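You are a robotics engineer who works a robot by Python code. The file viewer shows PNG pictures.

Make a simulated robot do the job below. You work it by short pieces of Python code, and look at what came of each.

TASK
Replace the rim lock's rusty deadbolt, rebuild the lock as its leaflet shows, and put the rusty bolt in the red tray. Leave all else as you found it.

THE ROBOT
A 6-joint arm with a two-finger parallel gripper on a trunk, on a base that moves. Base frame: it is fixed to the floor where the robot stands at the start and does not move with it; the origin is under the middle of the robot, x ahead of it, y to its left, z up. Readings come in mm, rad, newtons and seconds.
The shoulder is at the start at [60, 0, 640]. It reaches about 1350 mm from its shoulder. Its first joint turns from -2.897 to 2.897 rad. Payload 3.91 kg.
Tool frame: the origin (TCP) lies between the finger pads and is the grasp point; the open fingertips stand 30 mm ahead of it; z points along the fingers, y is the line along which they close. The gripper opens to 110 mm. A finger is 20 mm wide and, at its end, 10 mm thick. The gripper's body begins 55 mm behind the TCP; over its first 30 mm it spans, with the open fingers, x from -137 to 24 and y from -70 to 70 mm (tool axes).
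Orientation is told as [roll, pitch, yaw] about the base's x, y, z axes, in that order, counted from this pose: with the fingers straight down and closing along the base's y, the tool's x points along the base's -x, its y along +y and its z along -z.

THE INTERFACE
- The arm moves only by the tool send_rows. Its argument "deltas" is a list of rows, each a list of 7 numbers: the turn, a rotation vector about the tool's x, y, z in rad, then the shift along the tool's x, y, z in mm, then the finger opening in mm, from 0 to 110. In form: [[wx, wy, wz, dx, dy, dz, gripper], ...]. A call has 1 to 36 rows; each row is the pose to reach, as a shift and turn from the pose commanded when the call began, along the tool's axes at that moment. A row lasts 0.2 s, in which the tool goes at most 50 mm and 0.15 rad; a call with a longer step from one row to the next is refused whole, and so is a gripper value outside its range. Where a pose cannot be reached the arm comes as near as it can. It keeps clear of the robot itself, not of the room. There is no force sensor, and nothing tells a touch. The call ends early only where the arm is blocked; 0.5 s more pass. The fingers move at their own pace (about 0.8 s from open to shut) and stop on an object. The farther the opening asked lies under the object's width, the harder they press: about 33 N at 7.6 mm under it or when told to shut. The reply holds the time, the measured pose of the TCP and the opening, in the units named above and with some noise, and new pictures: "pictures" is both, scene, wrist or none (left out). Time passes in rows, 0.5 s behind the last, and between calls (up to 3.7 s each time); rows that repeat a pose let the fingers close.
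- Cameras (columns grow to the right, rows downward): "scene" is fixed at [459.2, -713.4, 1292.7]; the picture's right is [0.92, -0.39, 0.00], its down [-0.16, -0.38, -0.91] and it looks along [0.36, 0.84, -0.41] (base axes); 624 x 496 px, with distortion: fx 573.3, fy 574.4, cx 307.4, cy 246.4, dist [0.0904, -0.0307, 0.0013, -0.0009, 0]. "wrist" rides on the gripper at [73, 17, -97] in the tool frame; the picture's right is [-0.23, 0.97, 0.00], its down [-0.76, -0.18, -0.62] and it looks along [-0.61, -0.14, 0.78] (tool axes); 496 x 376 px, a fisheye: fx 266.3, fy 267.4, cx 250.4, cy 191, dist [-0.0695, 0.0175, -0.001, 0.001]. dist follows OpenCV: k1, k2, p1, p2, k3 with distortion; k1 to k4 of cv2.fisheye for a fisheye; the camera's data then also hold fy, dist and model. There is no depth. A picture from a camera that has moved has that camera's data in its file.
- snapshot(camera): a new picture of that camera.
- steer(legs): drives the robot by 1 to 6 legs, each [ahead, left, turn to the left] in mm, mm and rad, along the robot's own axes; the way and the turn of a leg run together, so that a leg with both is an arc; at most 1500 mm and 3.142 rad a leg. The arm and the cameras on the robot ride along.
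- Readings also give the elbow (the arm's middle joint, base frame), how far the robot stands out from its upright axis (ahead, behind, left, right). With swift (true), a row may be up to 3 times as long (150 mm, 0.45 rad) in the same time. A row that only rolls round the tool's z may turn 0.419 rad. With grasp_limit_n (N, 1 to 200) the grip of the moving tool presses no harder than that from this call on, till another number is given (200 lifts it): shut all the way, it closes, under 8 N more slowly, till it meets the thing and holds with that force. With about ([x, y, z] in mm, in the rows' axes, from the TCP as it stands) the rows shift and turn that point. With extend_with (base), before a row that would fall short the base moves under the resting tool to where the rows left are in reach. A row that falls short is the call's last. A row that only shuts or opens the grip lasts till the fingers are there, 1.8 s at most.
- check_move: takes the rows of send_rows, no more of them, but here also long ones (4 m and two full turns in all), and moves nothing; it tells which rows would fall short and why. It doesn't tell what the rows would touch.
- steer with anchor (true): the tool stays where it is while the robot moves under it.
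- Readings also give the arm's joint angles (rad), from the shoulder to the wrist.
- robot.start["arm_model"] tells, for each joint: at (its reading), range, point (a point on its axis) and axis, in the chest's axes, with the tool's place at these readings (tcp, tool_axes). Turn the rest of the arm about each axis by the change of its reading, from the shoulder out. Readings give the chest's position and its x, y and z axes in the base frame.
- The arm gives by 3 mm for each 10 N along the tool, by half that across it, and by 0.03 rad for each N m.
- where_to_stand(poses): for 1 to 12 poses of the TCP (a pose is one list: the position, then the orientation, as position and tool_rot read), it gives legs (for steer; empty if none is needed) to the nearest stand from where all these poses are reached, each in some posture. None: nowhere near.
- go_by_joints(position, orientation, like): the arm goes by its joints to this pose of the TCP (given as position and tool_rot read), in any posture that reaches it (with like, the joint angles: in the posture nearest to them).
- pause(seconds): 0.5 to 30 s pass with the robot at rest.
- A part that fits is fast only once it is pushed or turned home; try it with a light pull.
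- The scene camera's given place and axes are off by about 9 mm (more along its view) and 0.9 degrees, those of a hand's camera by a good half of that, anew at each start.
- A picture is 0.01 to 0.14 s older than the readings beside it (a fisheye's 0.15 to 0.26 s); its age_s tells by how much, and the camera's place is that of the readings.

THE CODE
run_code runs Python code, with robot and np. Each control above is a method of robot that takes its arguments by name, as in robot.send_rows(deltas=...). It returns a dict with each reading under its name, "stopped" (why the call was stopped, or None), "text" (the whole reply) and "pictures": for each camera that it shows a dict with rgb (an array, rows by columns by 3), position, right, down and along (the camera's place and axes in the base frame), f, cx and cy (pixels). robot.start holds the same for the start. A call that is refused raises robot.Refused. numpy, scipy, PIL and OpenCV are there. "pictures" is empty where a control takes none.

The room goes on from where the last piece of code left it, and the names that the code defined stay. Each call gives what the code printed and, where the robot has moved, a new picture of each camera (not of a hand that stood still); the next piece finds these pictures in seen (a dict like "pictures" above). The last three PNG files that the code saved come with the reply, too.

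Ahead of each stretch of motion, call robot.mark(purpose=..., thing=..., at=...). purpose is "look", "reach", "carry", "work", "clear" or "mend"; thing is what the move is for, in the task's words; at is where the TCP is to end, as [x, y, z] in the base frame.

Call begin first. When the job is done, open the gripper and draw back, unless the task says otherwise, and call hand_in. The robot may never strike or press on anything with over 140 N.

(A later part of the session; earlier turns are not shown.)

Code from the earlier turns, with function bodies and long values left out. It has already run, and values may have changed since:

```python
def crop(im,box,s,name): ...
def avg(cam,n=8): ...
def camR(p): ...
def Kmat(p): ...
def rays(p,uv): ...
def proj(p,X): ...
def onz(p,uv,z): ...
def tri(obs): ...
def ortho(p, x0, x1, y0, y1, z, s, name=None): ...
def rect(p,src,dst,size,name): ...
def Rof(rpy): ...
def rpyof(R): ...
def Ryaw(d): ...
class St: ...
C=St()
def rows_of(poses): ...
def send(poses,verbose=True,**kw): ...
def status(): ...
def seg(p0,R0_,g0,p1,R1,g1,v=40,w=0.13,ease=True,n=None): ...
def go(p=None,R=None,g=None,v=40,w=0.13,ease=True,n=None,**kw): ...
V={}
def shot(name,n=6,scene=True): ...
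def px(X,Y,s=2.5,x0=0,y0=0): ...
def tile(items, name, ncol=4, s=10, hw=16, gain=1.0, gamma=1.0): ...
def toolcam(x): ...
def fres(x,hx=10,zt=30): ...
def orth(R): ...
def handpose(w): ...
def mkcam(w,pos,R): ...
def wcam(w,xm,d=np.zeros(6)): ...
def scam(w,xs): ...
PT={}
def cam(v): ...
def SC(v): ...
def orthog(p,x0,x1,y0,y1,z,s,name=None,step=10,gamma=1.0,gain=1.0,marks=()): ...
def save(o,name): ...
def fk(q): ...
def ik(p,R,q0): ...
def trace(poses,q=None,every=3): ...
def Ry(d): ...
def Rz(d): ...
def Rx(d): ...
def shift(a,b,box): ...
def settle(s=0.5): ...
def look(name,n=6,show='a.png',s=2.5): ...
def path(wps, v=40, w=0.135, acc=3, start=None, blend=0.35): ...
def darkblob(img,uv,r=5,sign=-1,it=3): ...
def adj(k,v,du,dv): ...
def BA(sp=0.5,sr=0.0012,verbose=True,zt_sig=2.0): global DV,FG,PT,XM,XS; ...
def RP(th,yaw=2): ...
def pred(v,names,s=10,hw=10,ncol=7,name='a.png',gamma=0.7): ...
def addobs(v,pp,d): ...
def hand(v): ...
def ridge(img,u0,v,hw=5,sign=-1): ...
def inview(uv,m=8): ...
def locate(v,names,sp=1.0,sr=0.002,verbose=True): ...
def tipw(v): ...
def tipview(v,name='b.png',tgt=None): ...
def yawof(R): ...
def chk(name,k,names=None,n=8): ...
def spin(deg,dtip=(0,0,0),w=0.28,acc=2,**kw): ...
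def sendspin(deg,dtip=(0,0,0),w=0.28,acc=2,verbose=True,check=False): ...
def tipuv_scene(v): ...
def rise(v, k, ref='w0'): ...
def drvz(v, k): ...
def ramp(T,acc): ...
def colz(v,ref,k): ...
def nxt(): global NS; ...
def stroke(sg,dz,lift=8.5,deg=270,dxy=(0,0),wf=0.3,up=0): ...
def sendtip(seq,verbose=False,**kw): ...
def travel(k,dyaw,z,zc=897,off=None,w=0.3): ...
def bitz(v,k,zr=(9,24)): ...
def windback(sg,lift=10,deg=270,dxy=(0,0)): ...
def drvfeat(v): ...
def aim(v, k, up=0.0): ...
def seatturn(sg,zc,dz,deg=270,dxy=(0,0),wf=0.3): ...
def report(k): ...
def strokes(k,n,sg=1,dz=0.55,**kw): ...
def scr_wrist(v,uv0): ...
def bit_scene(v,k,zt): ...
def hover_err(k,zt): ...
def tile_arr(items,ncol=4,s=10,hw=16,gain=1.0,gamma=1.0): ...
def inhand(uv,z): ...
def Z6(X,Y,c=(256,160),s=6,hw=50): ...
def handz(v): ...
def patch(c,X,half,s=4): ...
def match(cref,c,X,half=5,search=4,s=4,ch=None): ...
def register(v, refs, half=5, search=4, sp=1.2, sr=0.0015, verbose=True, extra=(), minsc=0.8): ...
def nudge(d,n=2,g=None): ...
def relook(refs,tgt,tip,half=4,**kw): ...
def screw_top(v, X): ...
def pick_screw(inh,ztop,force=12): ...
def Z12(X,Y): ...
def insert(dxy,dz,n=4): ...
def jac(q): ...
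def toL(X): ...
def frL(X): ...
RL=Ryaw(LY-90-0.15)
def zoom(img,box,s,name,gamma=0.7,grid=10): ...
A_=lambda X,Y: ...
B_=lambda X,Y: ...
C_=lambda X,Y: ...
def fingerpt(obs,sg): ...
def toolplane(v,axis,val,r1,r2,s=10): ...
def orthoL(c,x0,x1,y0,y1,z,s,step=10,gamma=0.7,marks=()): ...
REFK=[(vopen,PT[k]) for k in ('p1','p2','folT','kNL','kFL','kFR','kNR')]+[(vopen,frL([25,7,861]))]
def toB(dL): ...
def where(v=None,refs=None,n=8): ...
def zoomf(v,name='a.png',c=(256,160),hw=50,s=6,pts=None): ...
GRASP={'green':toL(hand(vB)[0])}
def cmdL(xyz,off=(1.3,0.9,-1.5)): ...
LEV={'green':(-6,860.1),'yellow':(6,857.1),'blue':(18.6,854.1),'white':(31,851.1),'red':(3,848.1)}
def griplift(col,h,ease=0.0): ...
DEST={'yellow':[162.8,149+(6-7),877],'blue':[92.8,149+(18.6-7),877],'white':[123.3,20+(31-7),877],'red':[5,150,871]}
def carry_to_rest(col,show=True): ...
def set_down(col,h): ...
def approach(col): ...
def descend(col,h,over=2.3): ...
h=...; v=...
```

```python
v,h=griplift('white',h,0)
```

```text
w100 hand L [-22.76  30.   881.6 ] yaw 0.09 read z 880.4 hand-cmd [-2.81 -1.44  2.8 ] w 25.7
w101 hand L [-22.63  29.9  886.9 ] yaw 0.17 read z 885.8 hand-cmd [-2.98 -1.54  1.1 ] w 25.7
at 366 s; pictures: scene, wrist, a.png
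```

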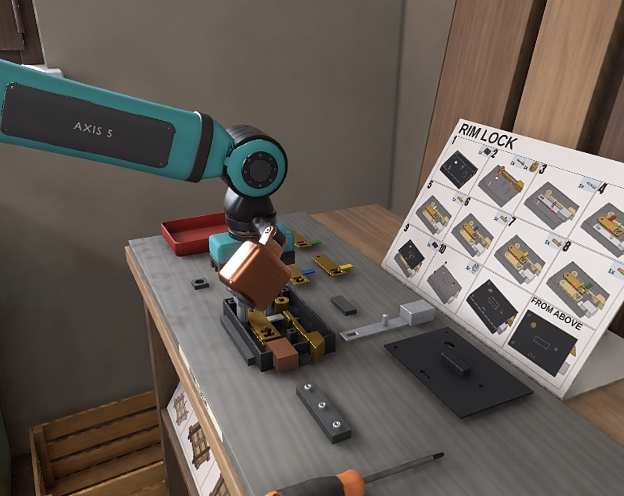

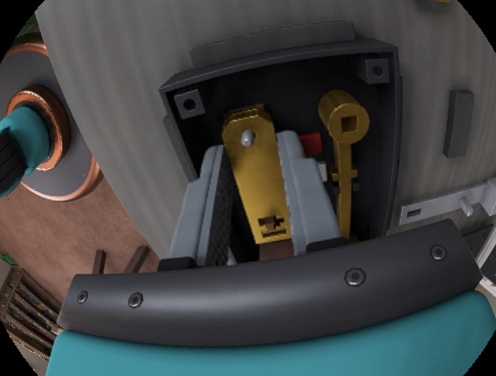

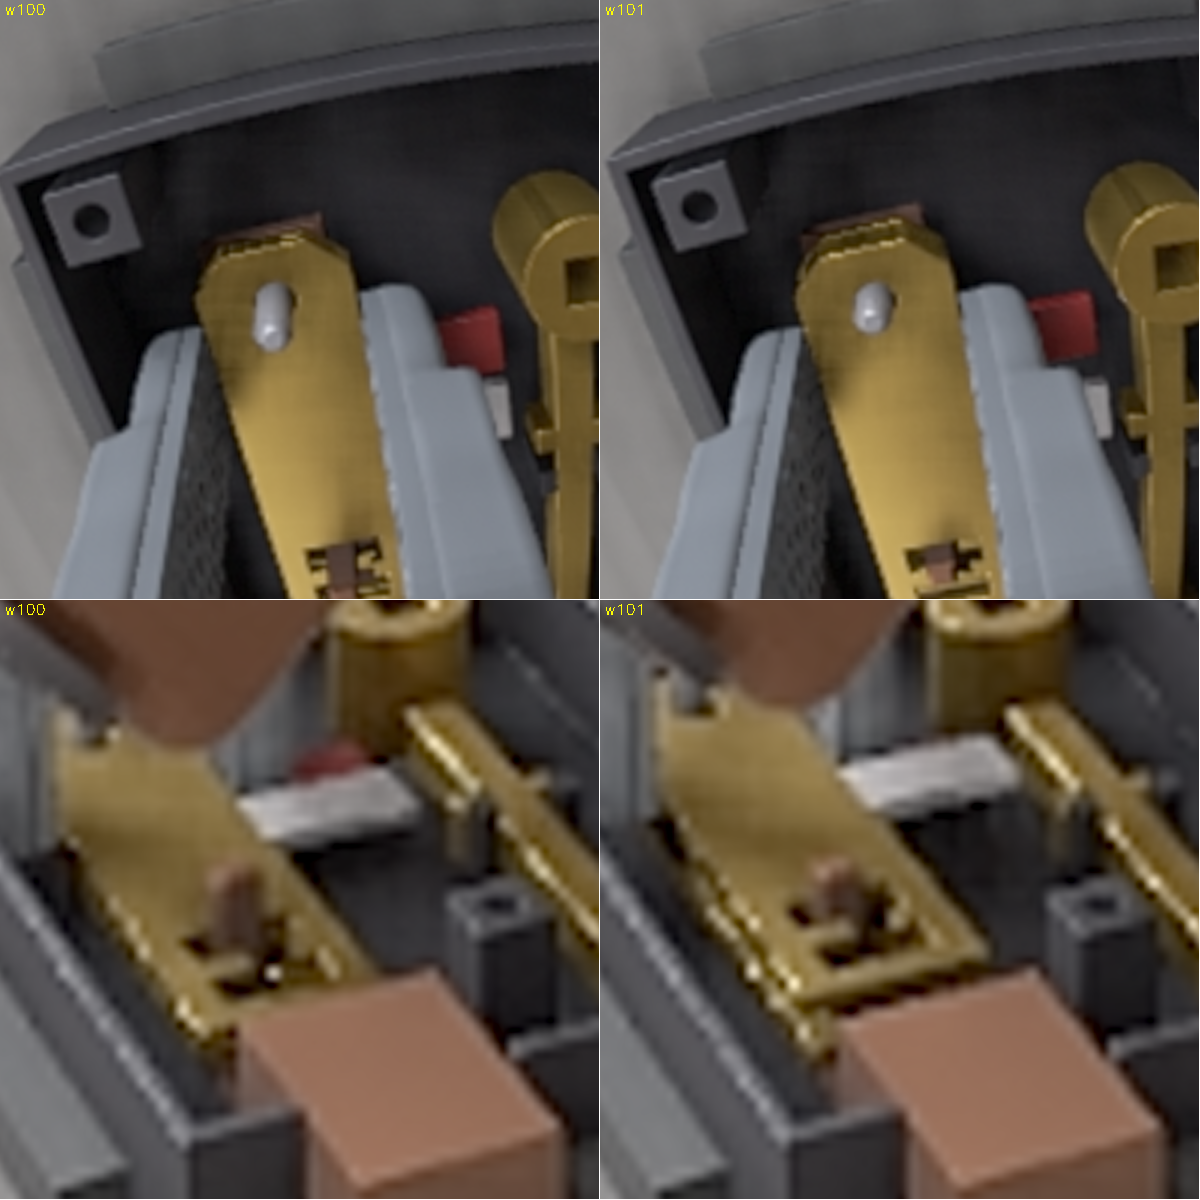

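```python
DEST['white']=[123.3,25+(GRASP['white'][1]-7),877]
v,h=carry_to_rest('white'); zoomf(v,'b.png',hw=100,s=3,c=(256,160))
if V[v]['gw']>20: set_down('white',h)
```

```text
w102 hover hand [121.16  48.87 883.14] w 25.7
w103 rest hand [124.28  48.73 877.95] 0.8381959563926102
at 371 s; pictures: scene, wrist, b.png, a.png
```

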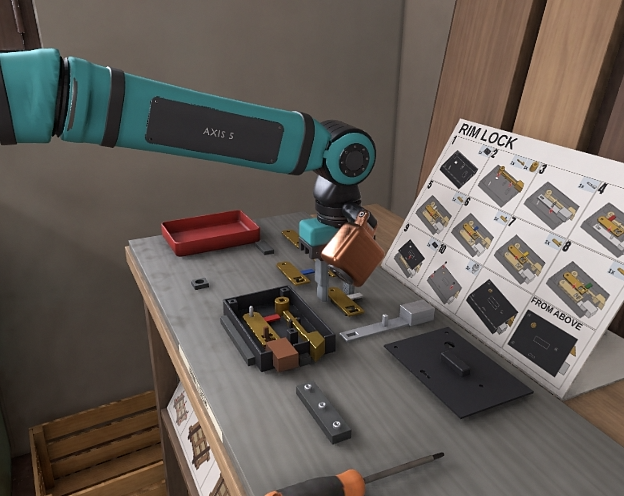

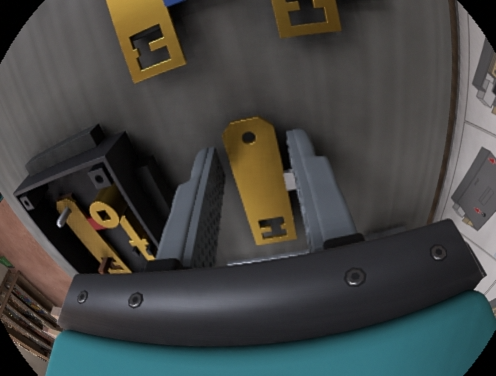

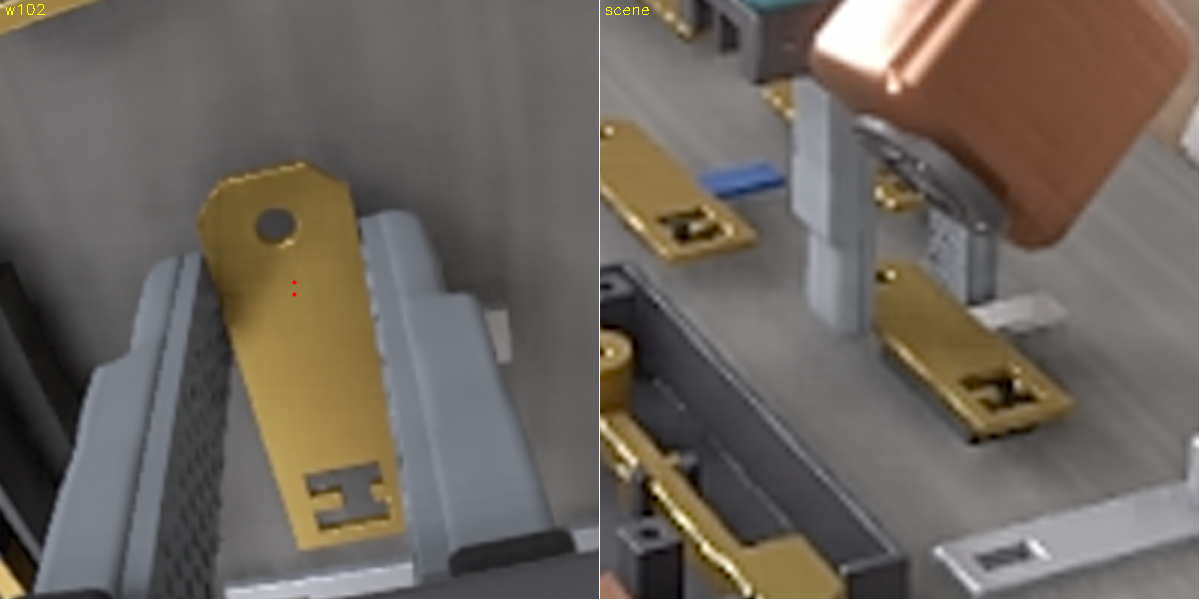

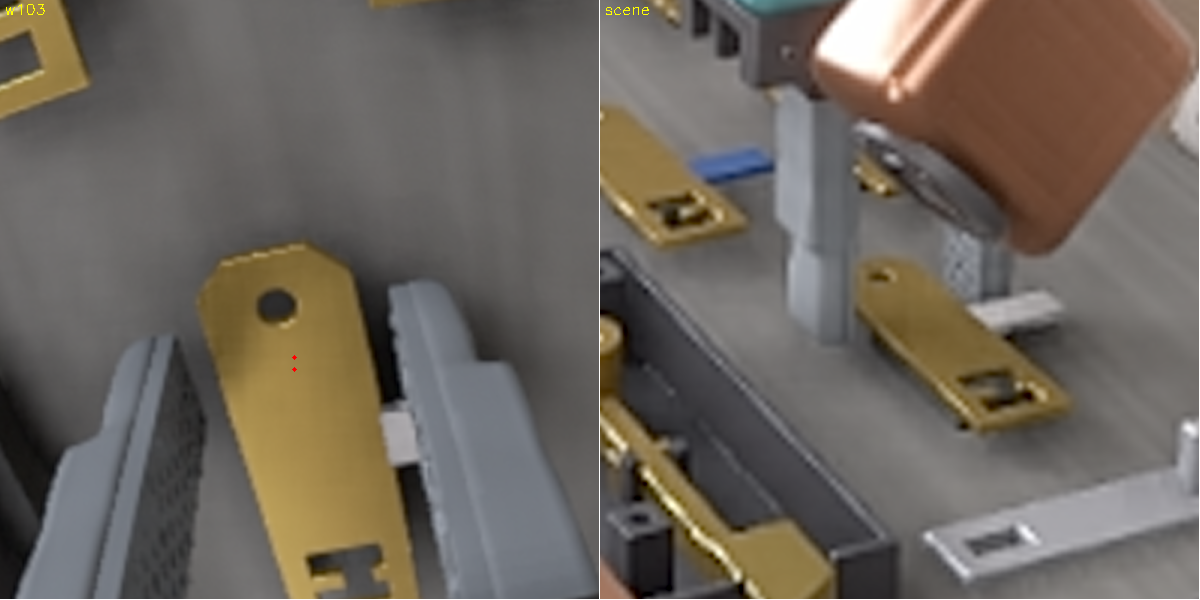

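```python
LEV['red']=(4,847.4)
v,h=approach('red'); zoomf(v,'b.png',hw=100,s=3,c=(256,130))
if abs(h[0]+22.7)<2.5:
    v,h=descend('red',h,over=2.2); zoomf(v,hw=100,s=3,c=(256,140))
```

```text
w104 hand L [-23.04   3.9  899.85] yaw 0.26 read z 899.7 hand-cmd [-1.34 -0.61  0.35] w 33.2
w105 hand L [-23.82   3.78 876.95] yaw 0.34 read z 876.5 hand-cmd [-2.75 -0.89  1.75] w 33.2
at 376 s; pictures: scene, wrist, b.png, a.png
```

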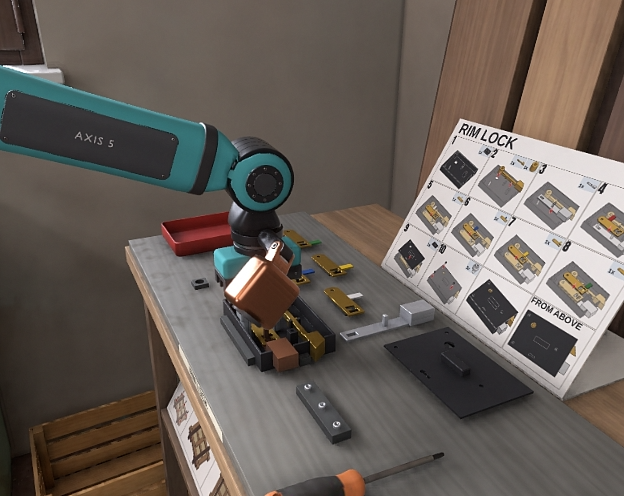

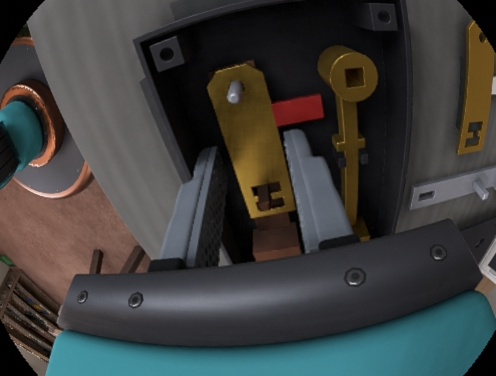

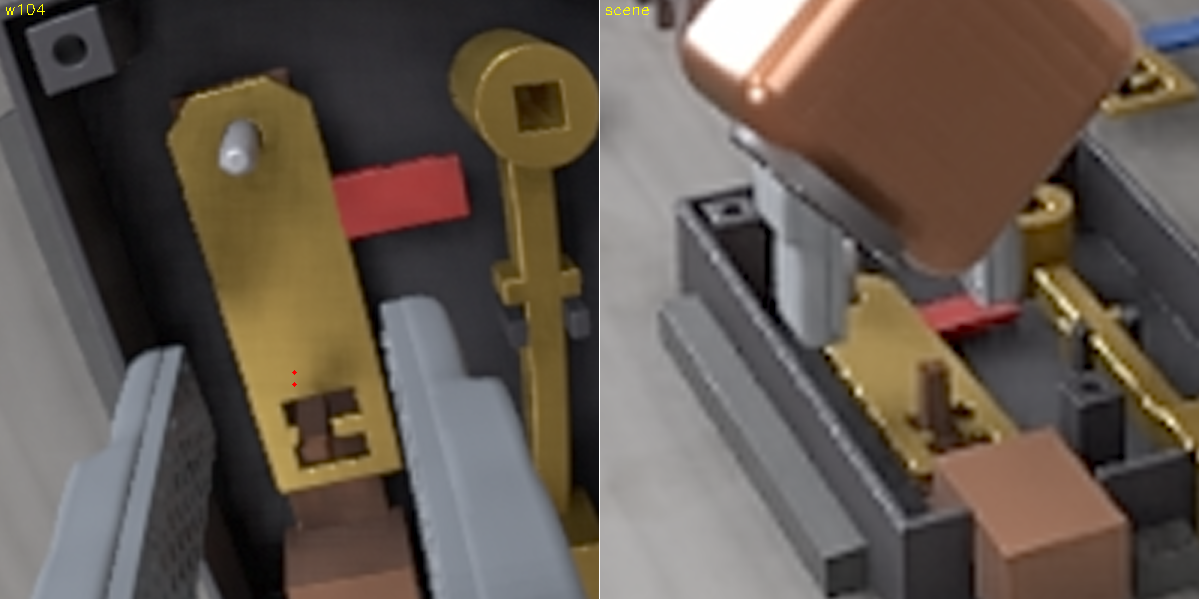

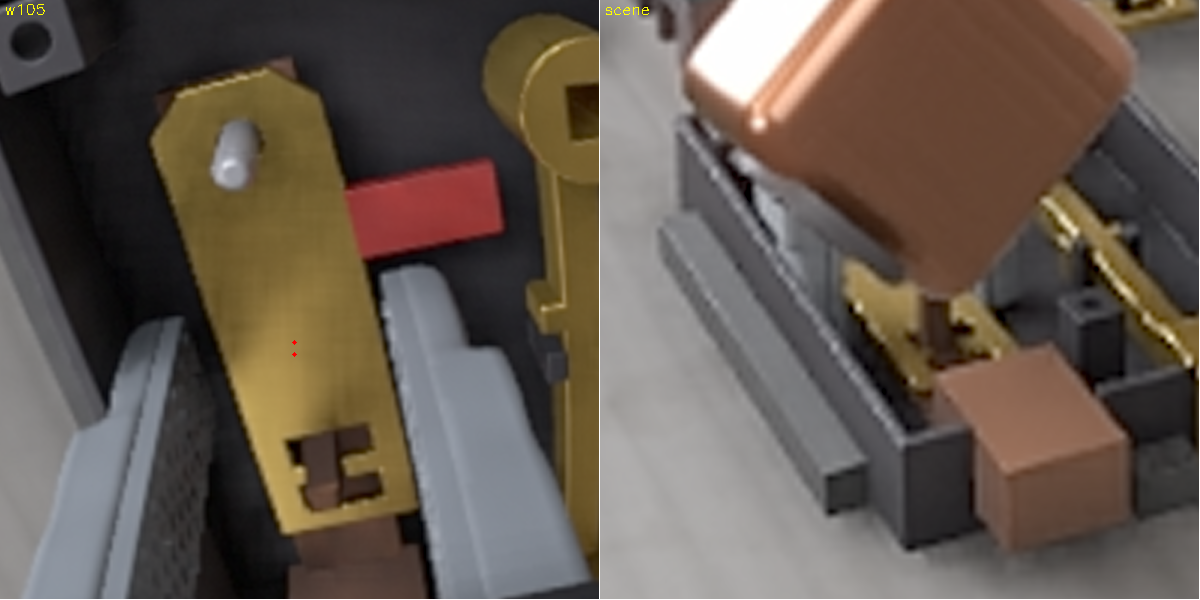

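```python
DEST['red']=[5,150,872]
v,h=griplift('red',h,0)
```

```text
w106 hand L [-22.95   3.9  876.78] yaw 0.33 read z 876.5 hand-cmd [-2.88 -0.78  1.58] w 26.2
w107 hand L [-22.58   3.58 883.14] yaw 0.27 read z 882.3 hand-cmd [-2.8  -1.07  0.94] w 26.2
at 379 s; pictures: scene, wrist, a.png
```

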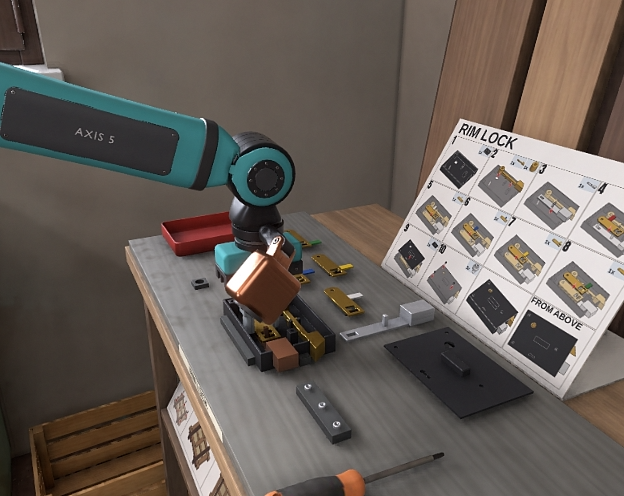

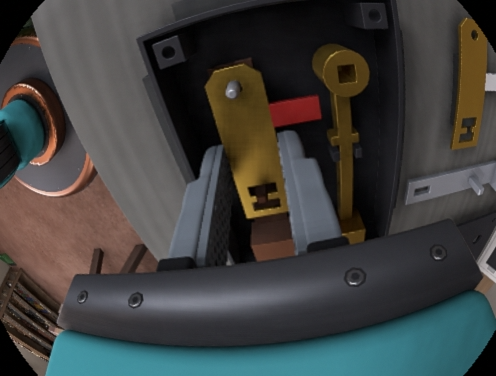

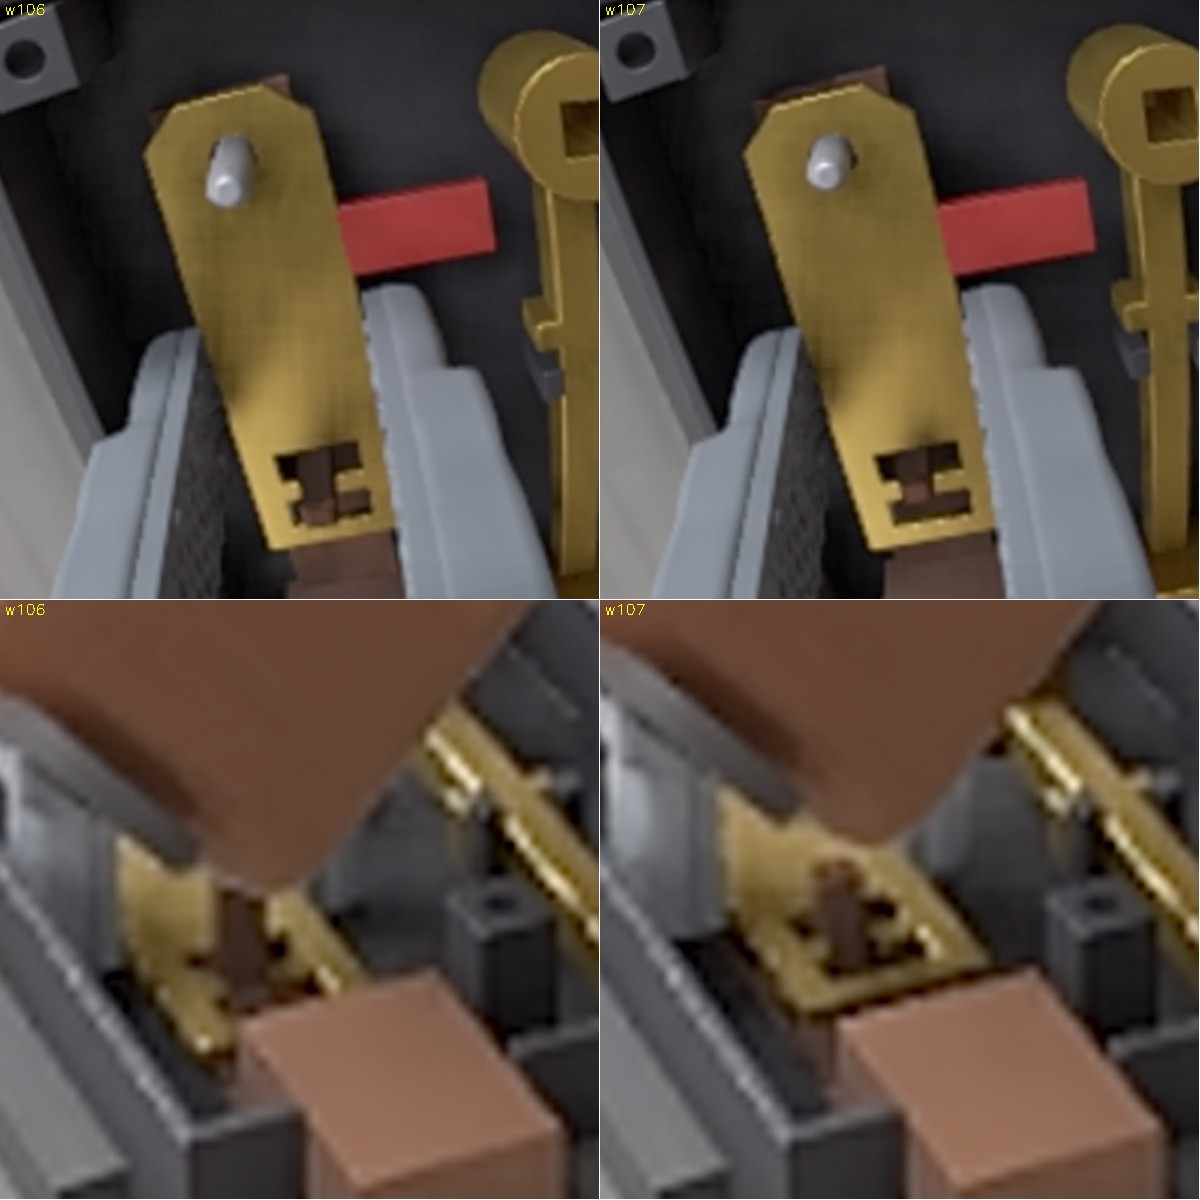

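```python
DEST['red']=[5,152,871.6]
v,h=carry_to_rest('red'); zoomf(v,'b.png',hw=100,s=3,c=(256,140))
if V[v]['gw']>20: set_down('red',h)
Sbolt=avg('scene',16)
```

```text
w108 hover hand [  4.32 151.73 880.14] w 26.2
w109 rest hand [  4.93 151.09 870.54] 1.4437355486753631
at 385 s; pictures: scene, wrist, b.png, a.png
```

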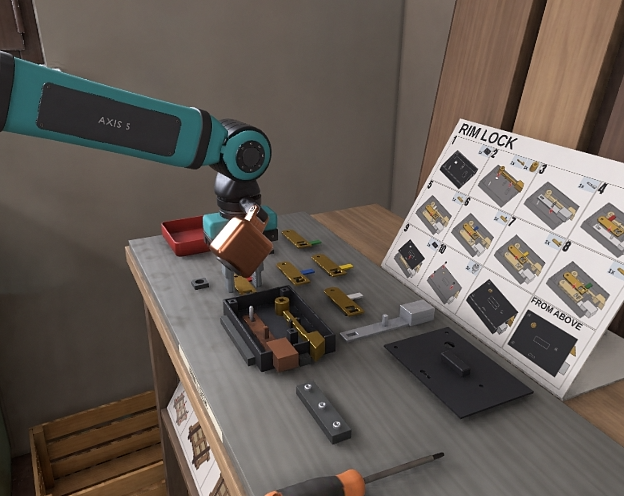

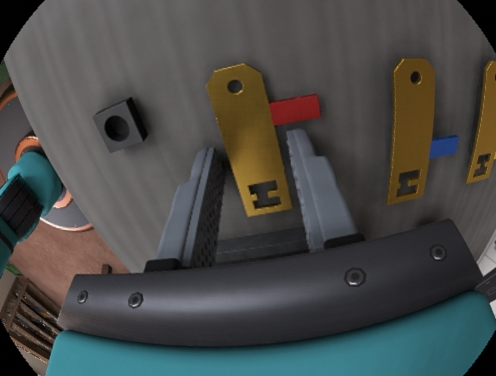

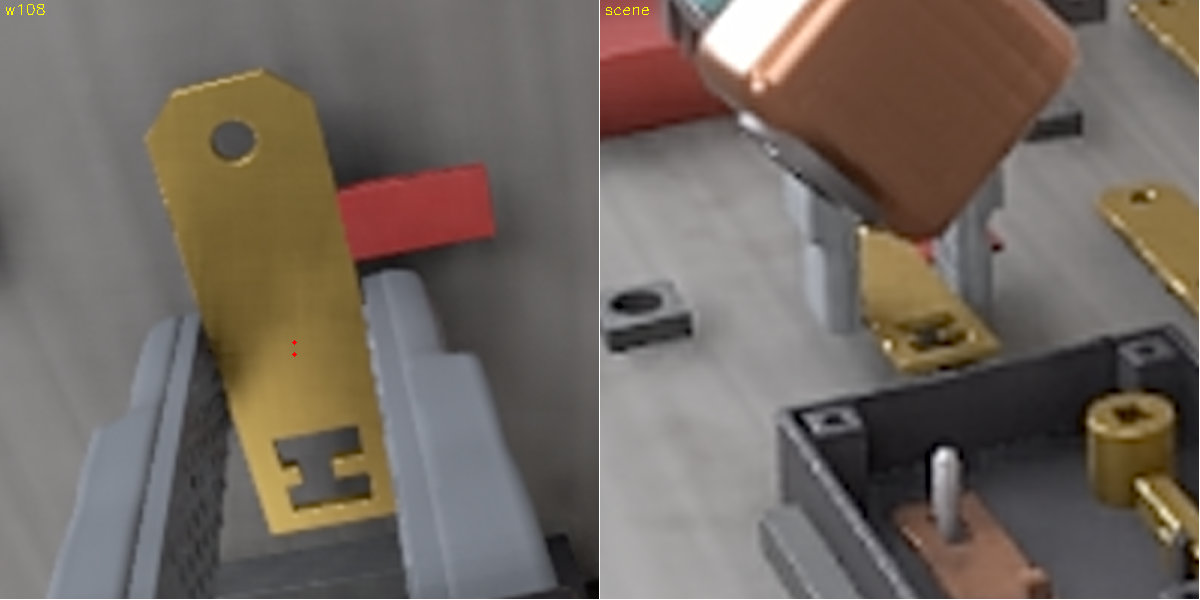

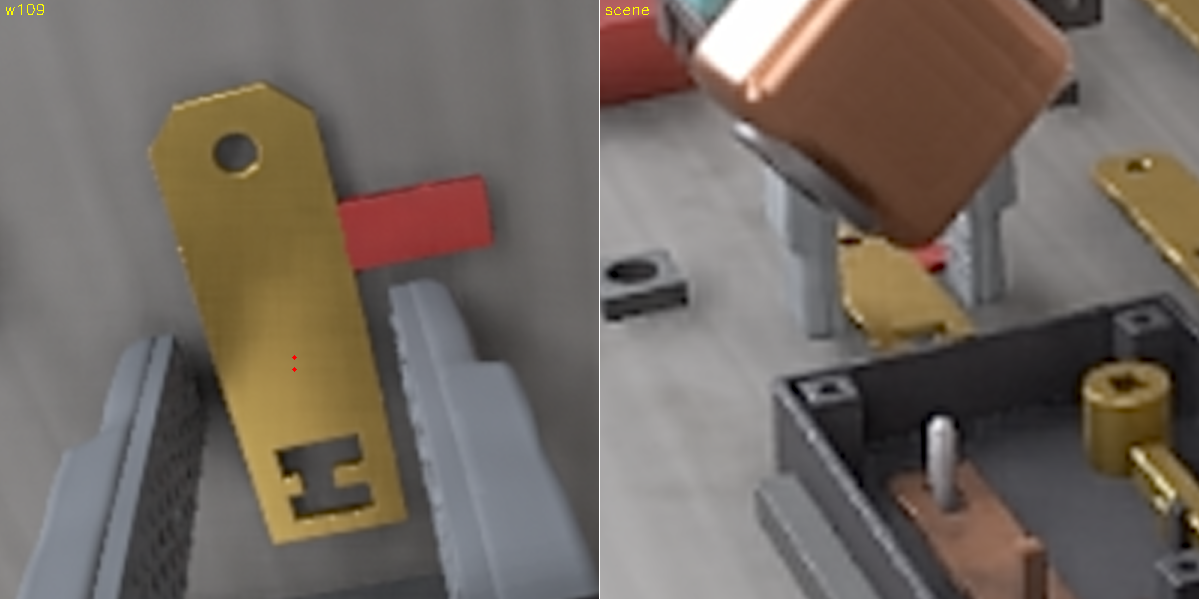

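```python
robot.mark(purpose='reach',thing='rusty bolt',at=frL([-22.7,-64,886]).round().tolist())
tg=cmdL([-22.7,-12,906],(1.5,0.5,-1.2))
send(path([(C.p*[1,1,0]+[0,0,905],RL,36),(tg+[8,50,6],RL,36),(tg,RL,36)],v=40,acc=2.5),verbose=False)
v,h=where(n=12); vbolt=v
save(np.hstack([orthoL(cam(v),-60,20,-100,62,848,7,10),orthoL(cam(v),-60,20,-100,62,866,7,10)]),'a.png'); zoom(Sbolt['f32'],(215,280,345,378),11,'b.png',0.7);
```

```text
w110 hand L [-24.11 -12.62 906.71] yaw 0.2 read z 906.6 hand-cmd [-2.88 -1.17  1.91] w 36.3
at 387 s; pictures: scene, wrist, a.png, b.png
```

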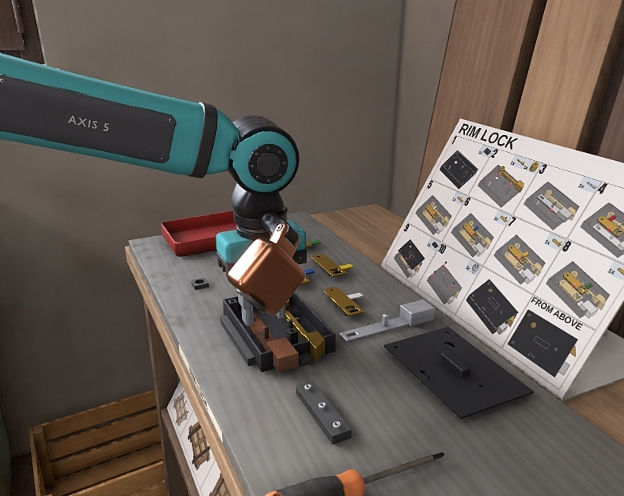

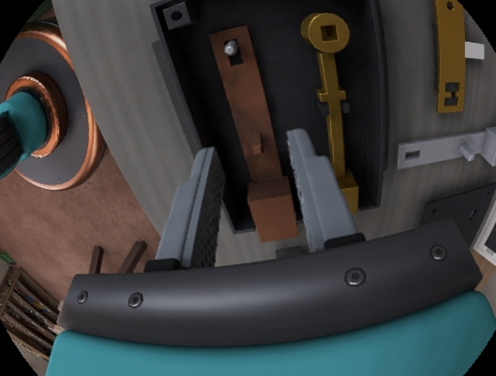

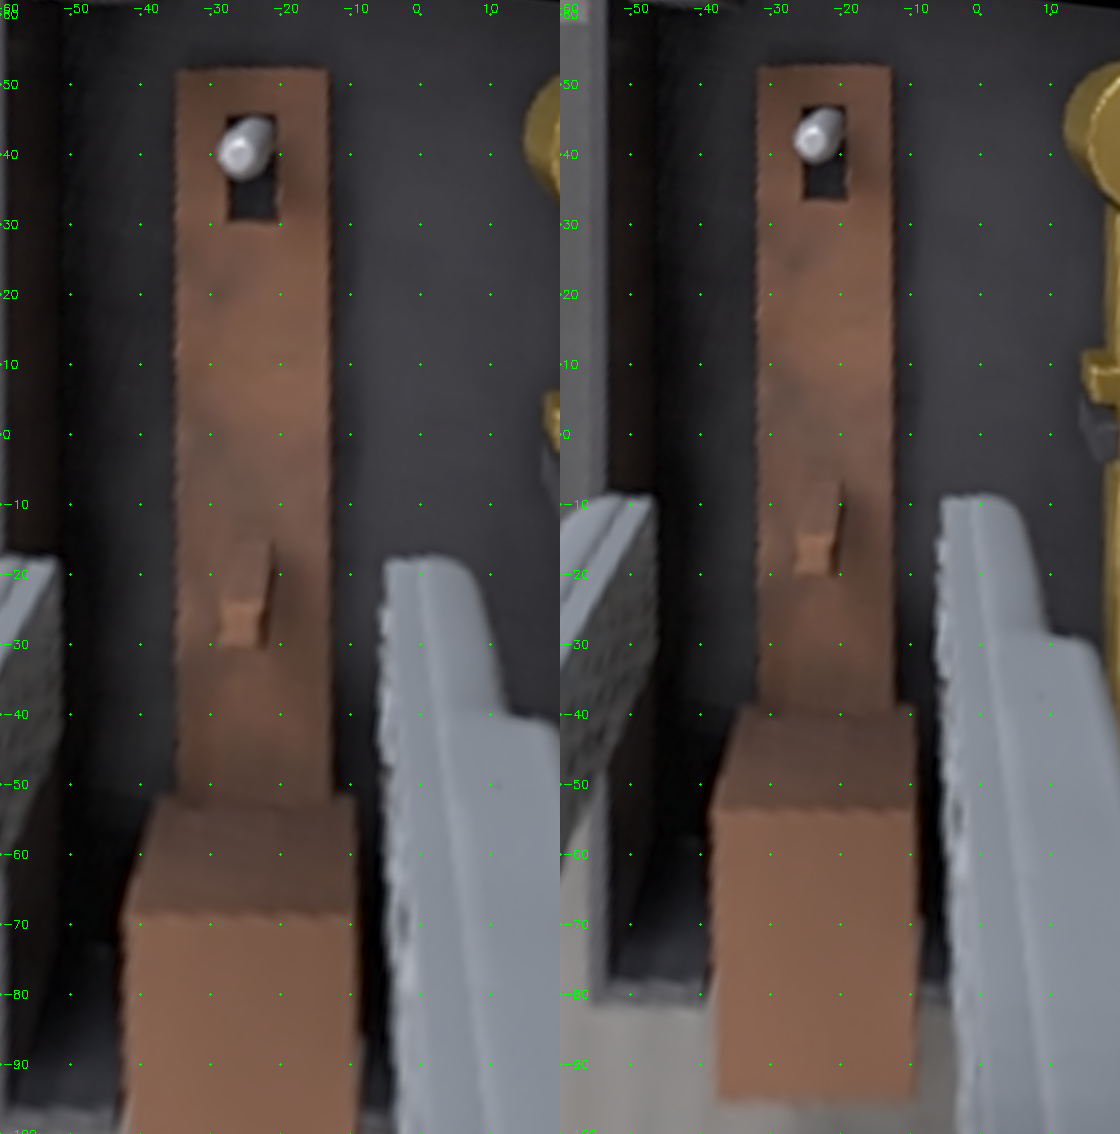

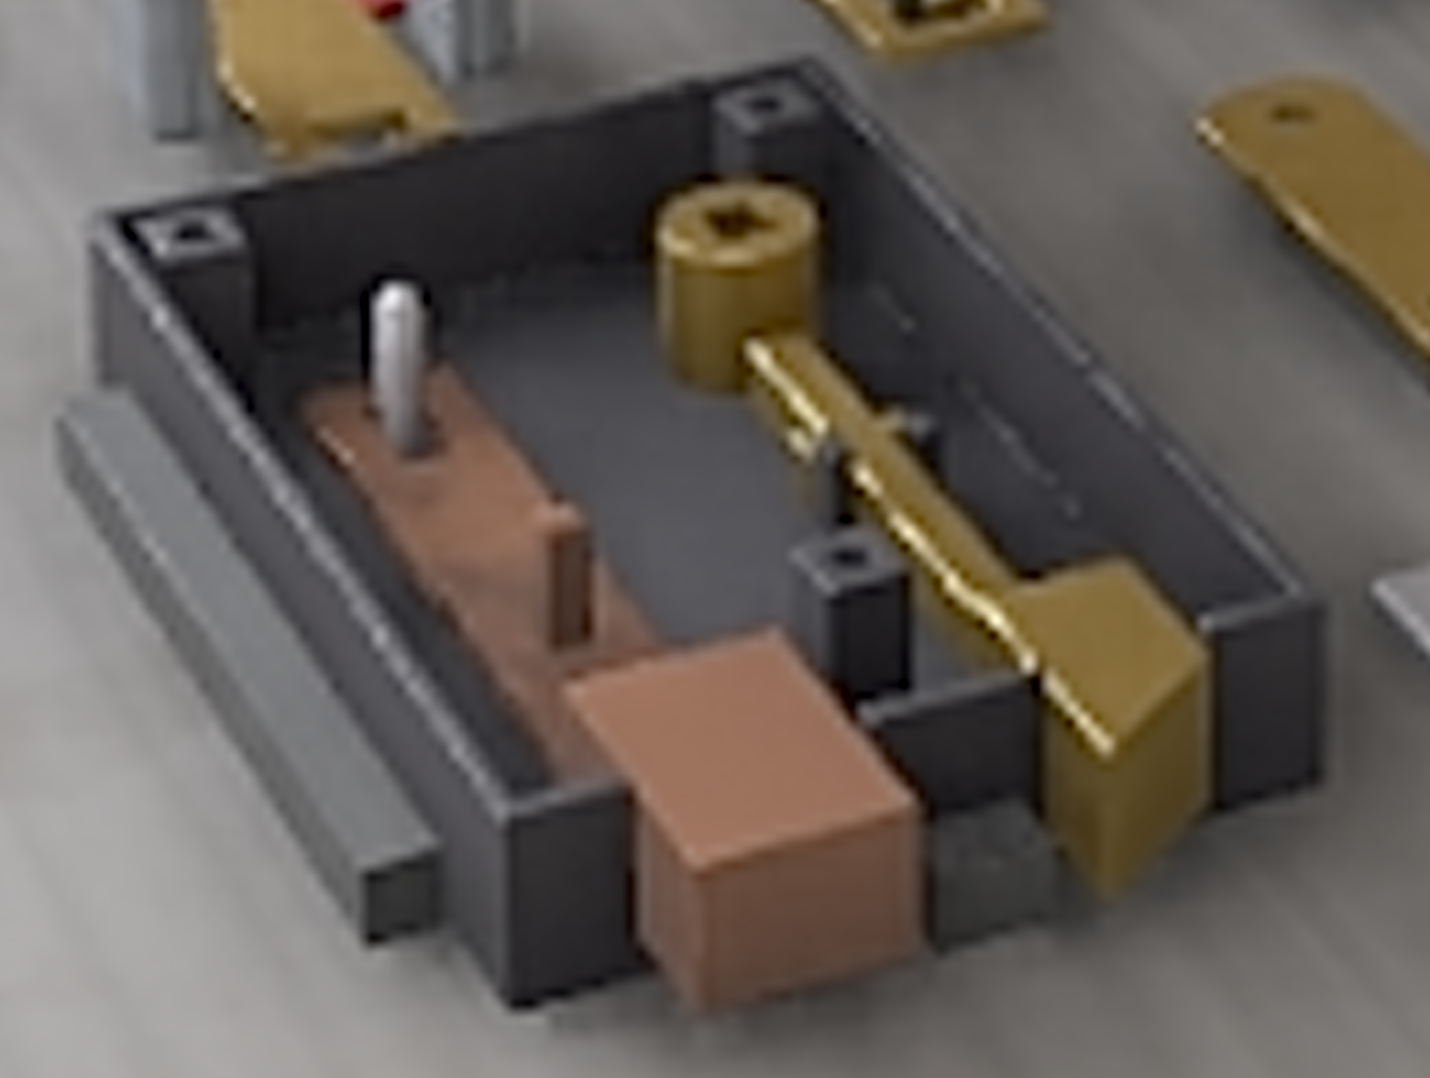

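```python
import inspect
print(C.p,C.g,toL(C.p)); print(REFK)
crop(V['w110']['rgb'],(0,0,496,376),2.5,'a.png')
crop(V['w110']['S']['rgb'],(0,0,624,496),2,'b.png')
```

```text
[688.43 -46.49 904.8 ] 36.0 [-21.18 -11.56 904.8 ]
[('w79', array([662.97,  31.87, 868.42])), ('w79', array([748.51,  35.06, 868.46])), ('w79', array([733.71,   8.75, 866.86])), ('w79', array([650.97,  42.46, 868.07])), ('w79', array([760.02,  46.81, 868.05])), ('w79', array([ 766.31, -111.69,  868.03])), ('w79', array([ 657.45, -115.96,  868.02])), ('w79', array([733.88, -26.19, 861.  ]))]
at 387 s; pictures: a.png, b.png
```

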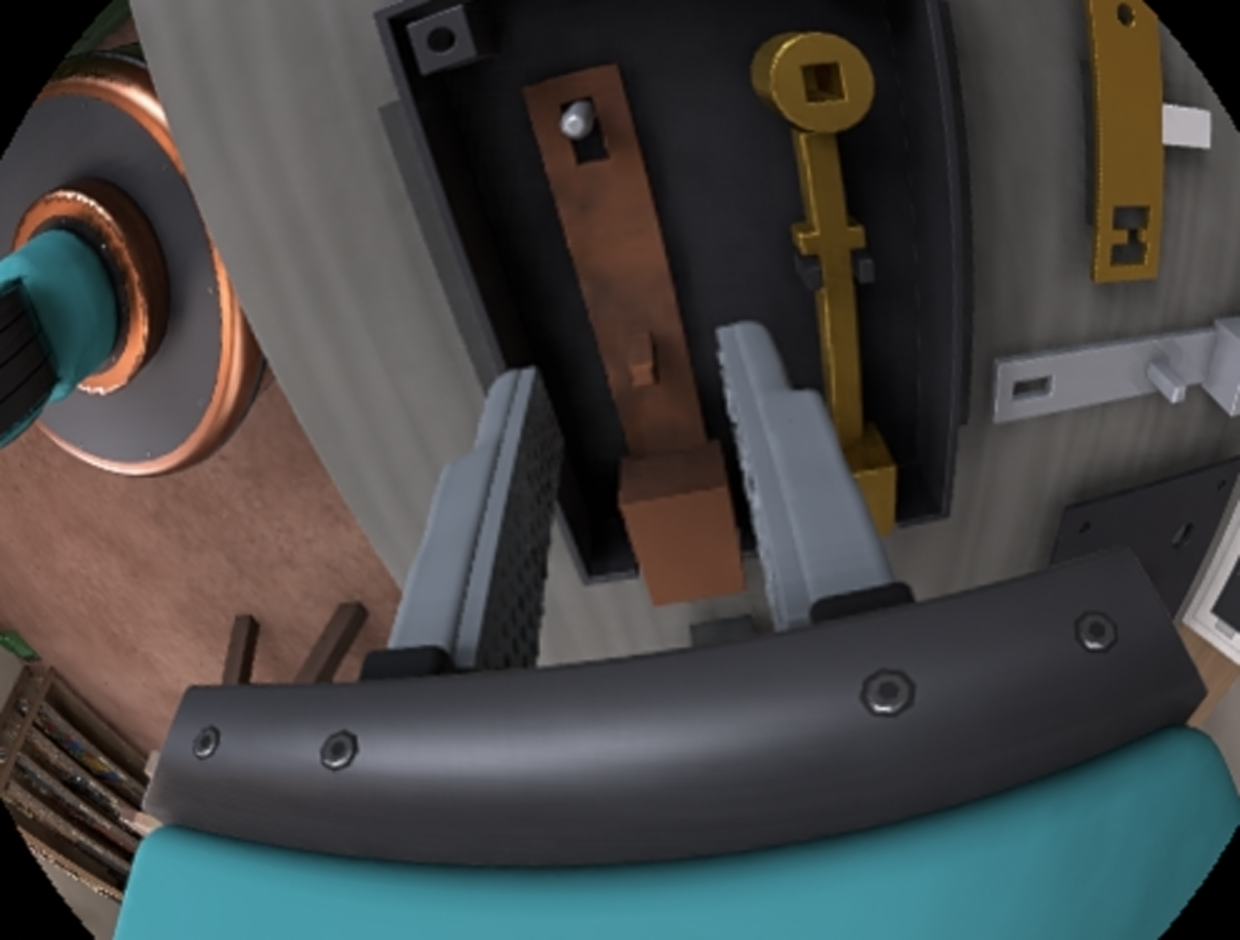

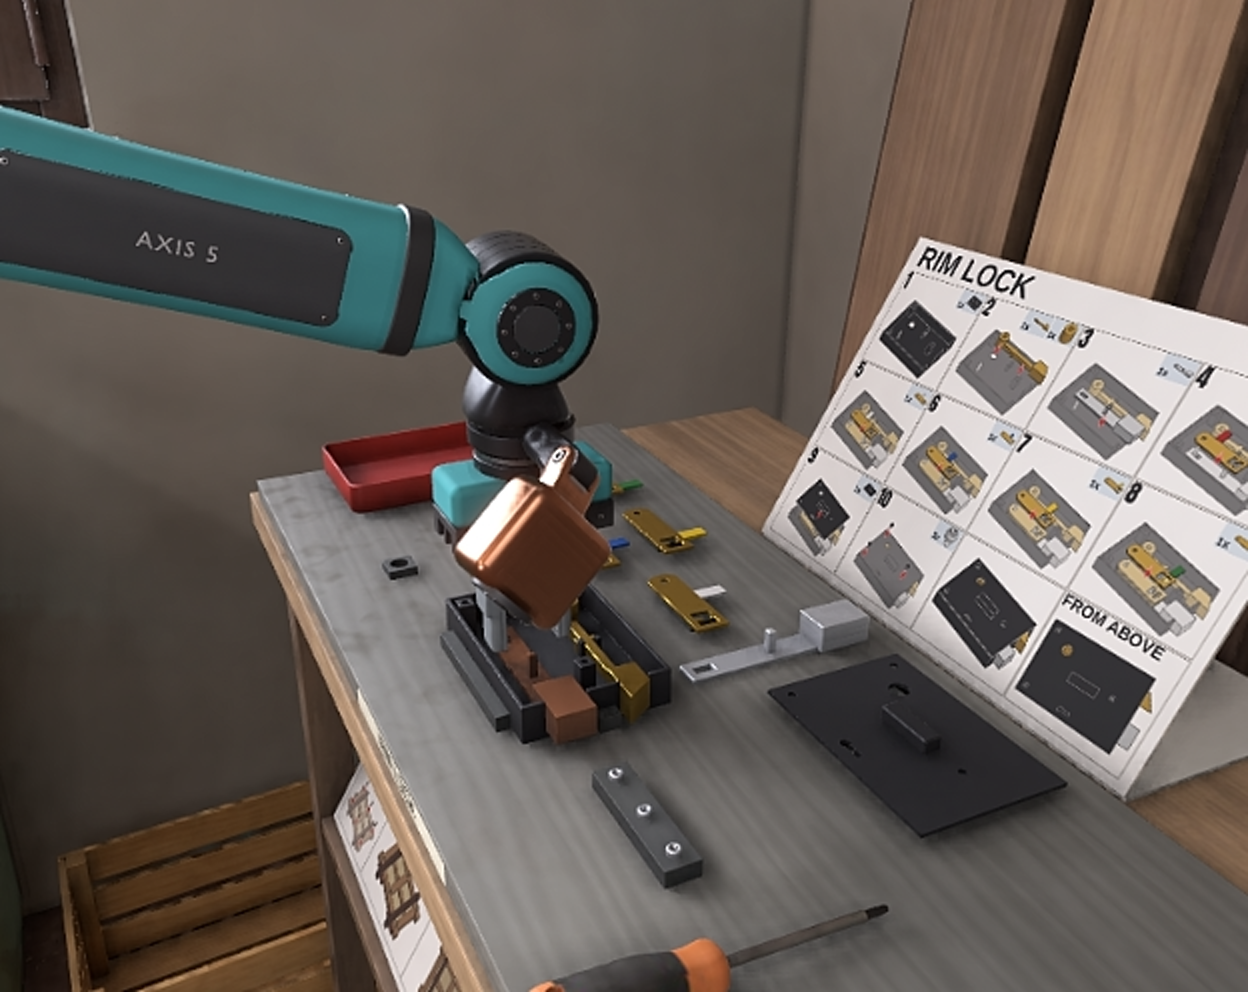

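```python
robot.mark(purpose='reach',thing='rusty bolt',at=frL([-22.7,-64,885]).round().tolist())
tg=cmdL([-22.7,-64,902],(1.5,-0.5,-1.2))
send(path([(tg+[0,8,3],RL,33.5),(tg,RL,33.5)],v=25,acc=2),verbose=False)
v,h=where(); vb1=v
a=orthoL(cam(v),-65,35,-110,10,866,7,gamma=0.5); b=orthoL(SC(v),-65,35,-110,10,866,7,gamma=0.5)
save(np.hstack([a,b]),'a.png')
```

```text
w111 hand L [-22.38 -65.03 902.04] yaw -0.18 read z 901.5 hand-cmd [-1.15 -0.51  1.24] w 33.8
at 389 s; pictures: scene, wrist, a.png
```

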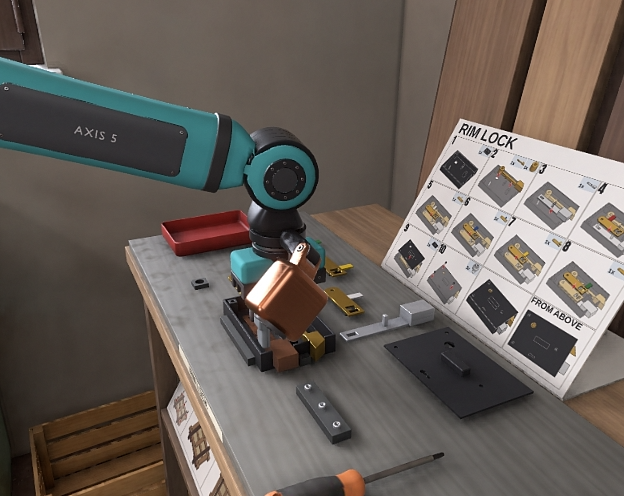

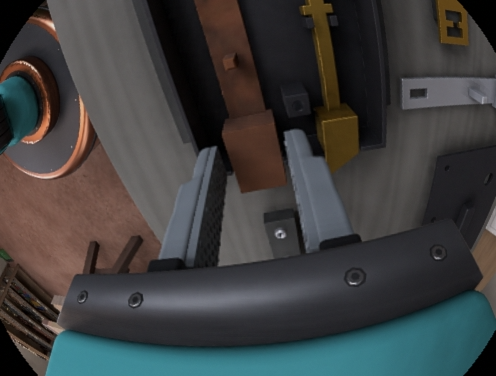

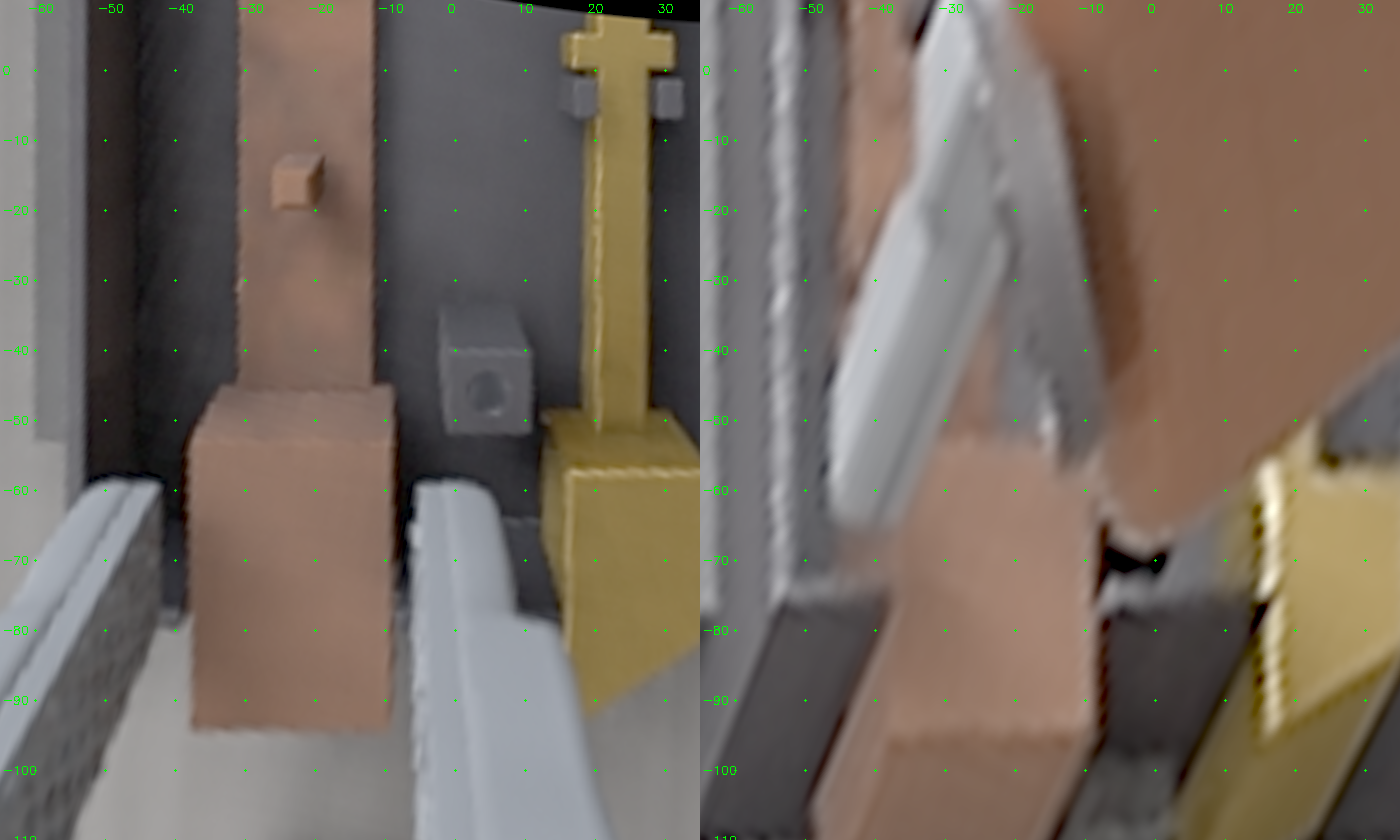

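```python
print({k:toL(x).round(1).tolist() for k,x in PT.items()})
register(vb1,REFK,half=6)
save(np.hstack([orthoL(cam('w79'),-70,70,-100,90,867.5,5,gamma=0.5),orthoL(cam('w110'),-70,70,-100,90,867.5,5,gamma=0.5)]),'a.png')
```

```text
{'h1': [-20.6, -149.7, 852.5], 'h2': [-20.8, -185.7, 852.5], 'h3': [-21.0, -221.7, 852.5], 's1': [-43.4, 68.3, 874.1], 's2': [42.6, 68.2, 874.1], 's3': [4.5, -45.7, 874.1], 'fol': [26.6, 42.1, 871.0], 'ring': [-59.8, 189.9, 848.8], 'cFR': [54.6, -79.9, 871.0], 'cFL': [54.9, 79.9, 871.0], 'cNR': [-54.7, -79.6, 871.1], 'plNL': [139.8, -135.7, 846.8], 'plNR': [140.4, -244.3, 846.9], 'plFL': [199.8, -135.5, 847.1], 'plFR': [199.8, -244.6, 847.0], 'collar': [101.1, -340.3, 851.2], 'tip': [-1.1, -337.9, 846.0], 'tip2': [64.1, -301.2, 846.4], 'col2': [-38.8, -299.2, 853.8], 'key': [-43.3, 8.2, 871.1], 'gA': [-6.0, 19.2, 881.5], 'gB': [-6.1, -23.0, 881.5], 'gC': [5.1, -23.6, 881.6], 'gD': [5.7, 19.0, 881.5], 'o1': [-43.5, 67.8, 871.0], 'o2': [42.4, 68.1, 871.1], 'o3': [4.7, -45.3, 871.2], 'cNL': [-55.1, 79.6, 870.9], 'p1': [-43.6, 67.7, 868.4], 'p2': [42.0, 67.6, 868.5], 'kNL': [-55.2, 78.8, 868.1], 'kFL': [53.9, 79.0, 868.0], 'kNR': [-54.8, -79.8, 868.0], 'kFR': [54.2, -79.7, 868.0], 'folT': [26.2, 41.9, 866.9], 'pin': [-23.7, 41.9, 867.1], 'levNR': [-37.6, -38.8, 863.1], 'levFR': [-9.3, -38.2, 863.0], 'levN': [-36.5, 45.2, 863.1], 'levF': [-10.3, 45.5, 863.1], 'redT': [13.5, 30.2, 851.5], 'whiteT': [14.0, 17.3, 853.9], 'blueT': [13.7, 4.7, 856.5], 'stump': [-23.6, -17.9, 865.5], 'hdA': [-37.9, -53.8, 866.0], 'hdB': [-9.3, -54.1, 866.0], 'hdC': [-9.0, -95.3, 866.0], 'hdD': [-37.6, -95.7, 866.0]}
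register w111 [-0.48 -0.21  0.08] [-0.02  0.   -0.05] {5: [-0.0, 0.0]} hand [689.27 -99.97 902.04] -cmd [-1.15 -0.51  1.24]
at 389 s; pictures: a.png
```

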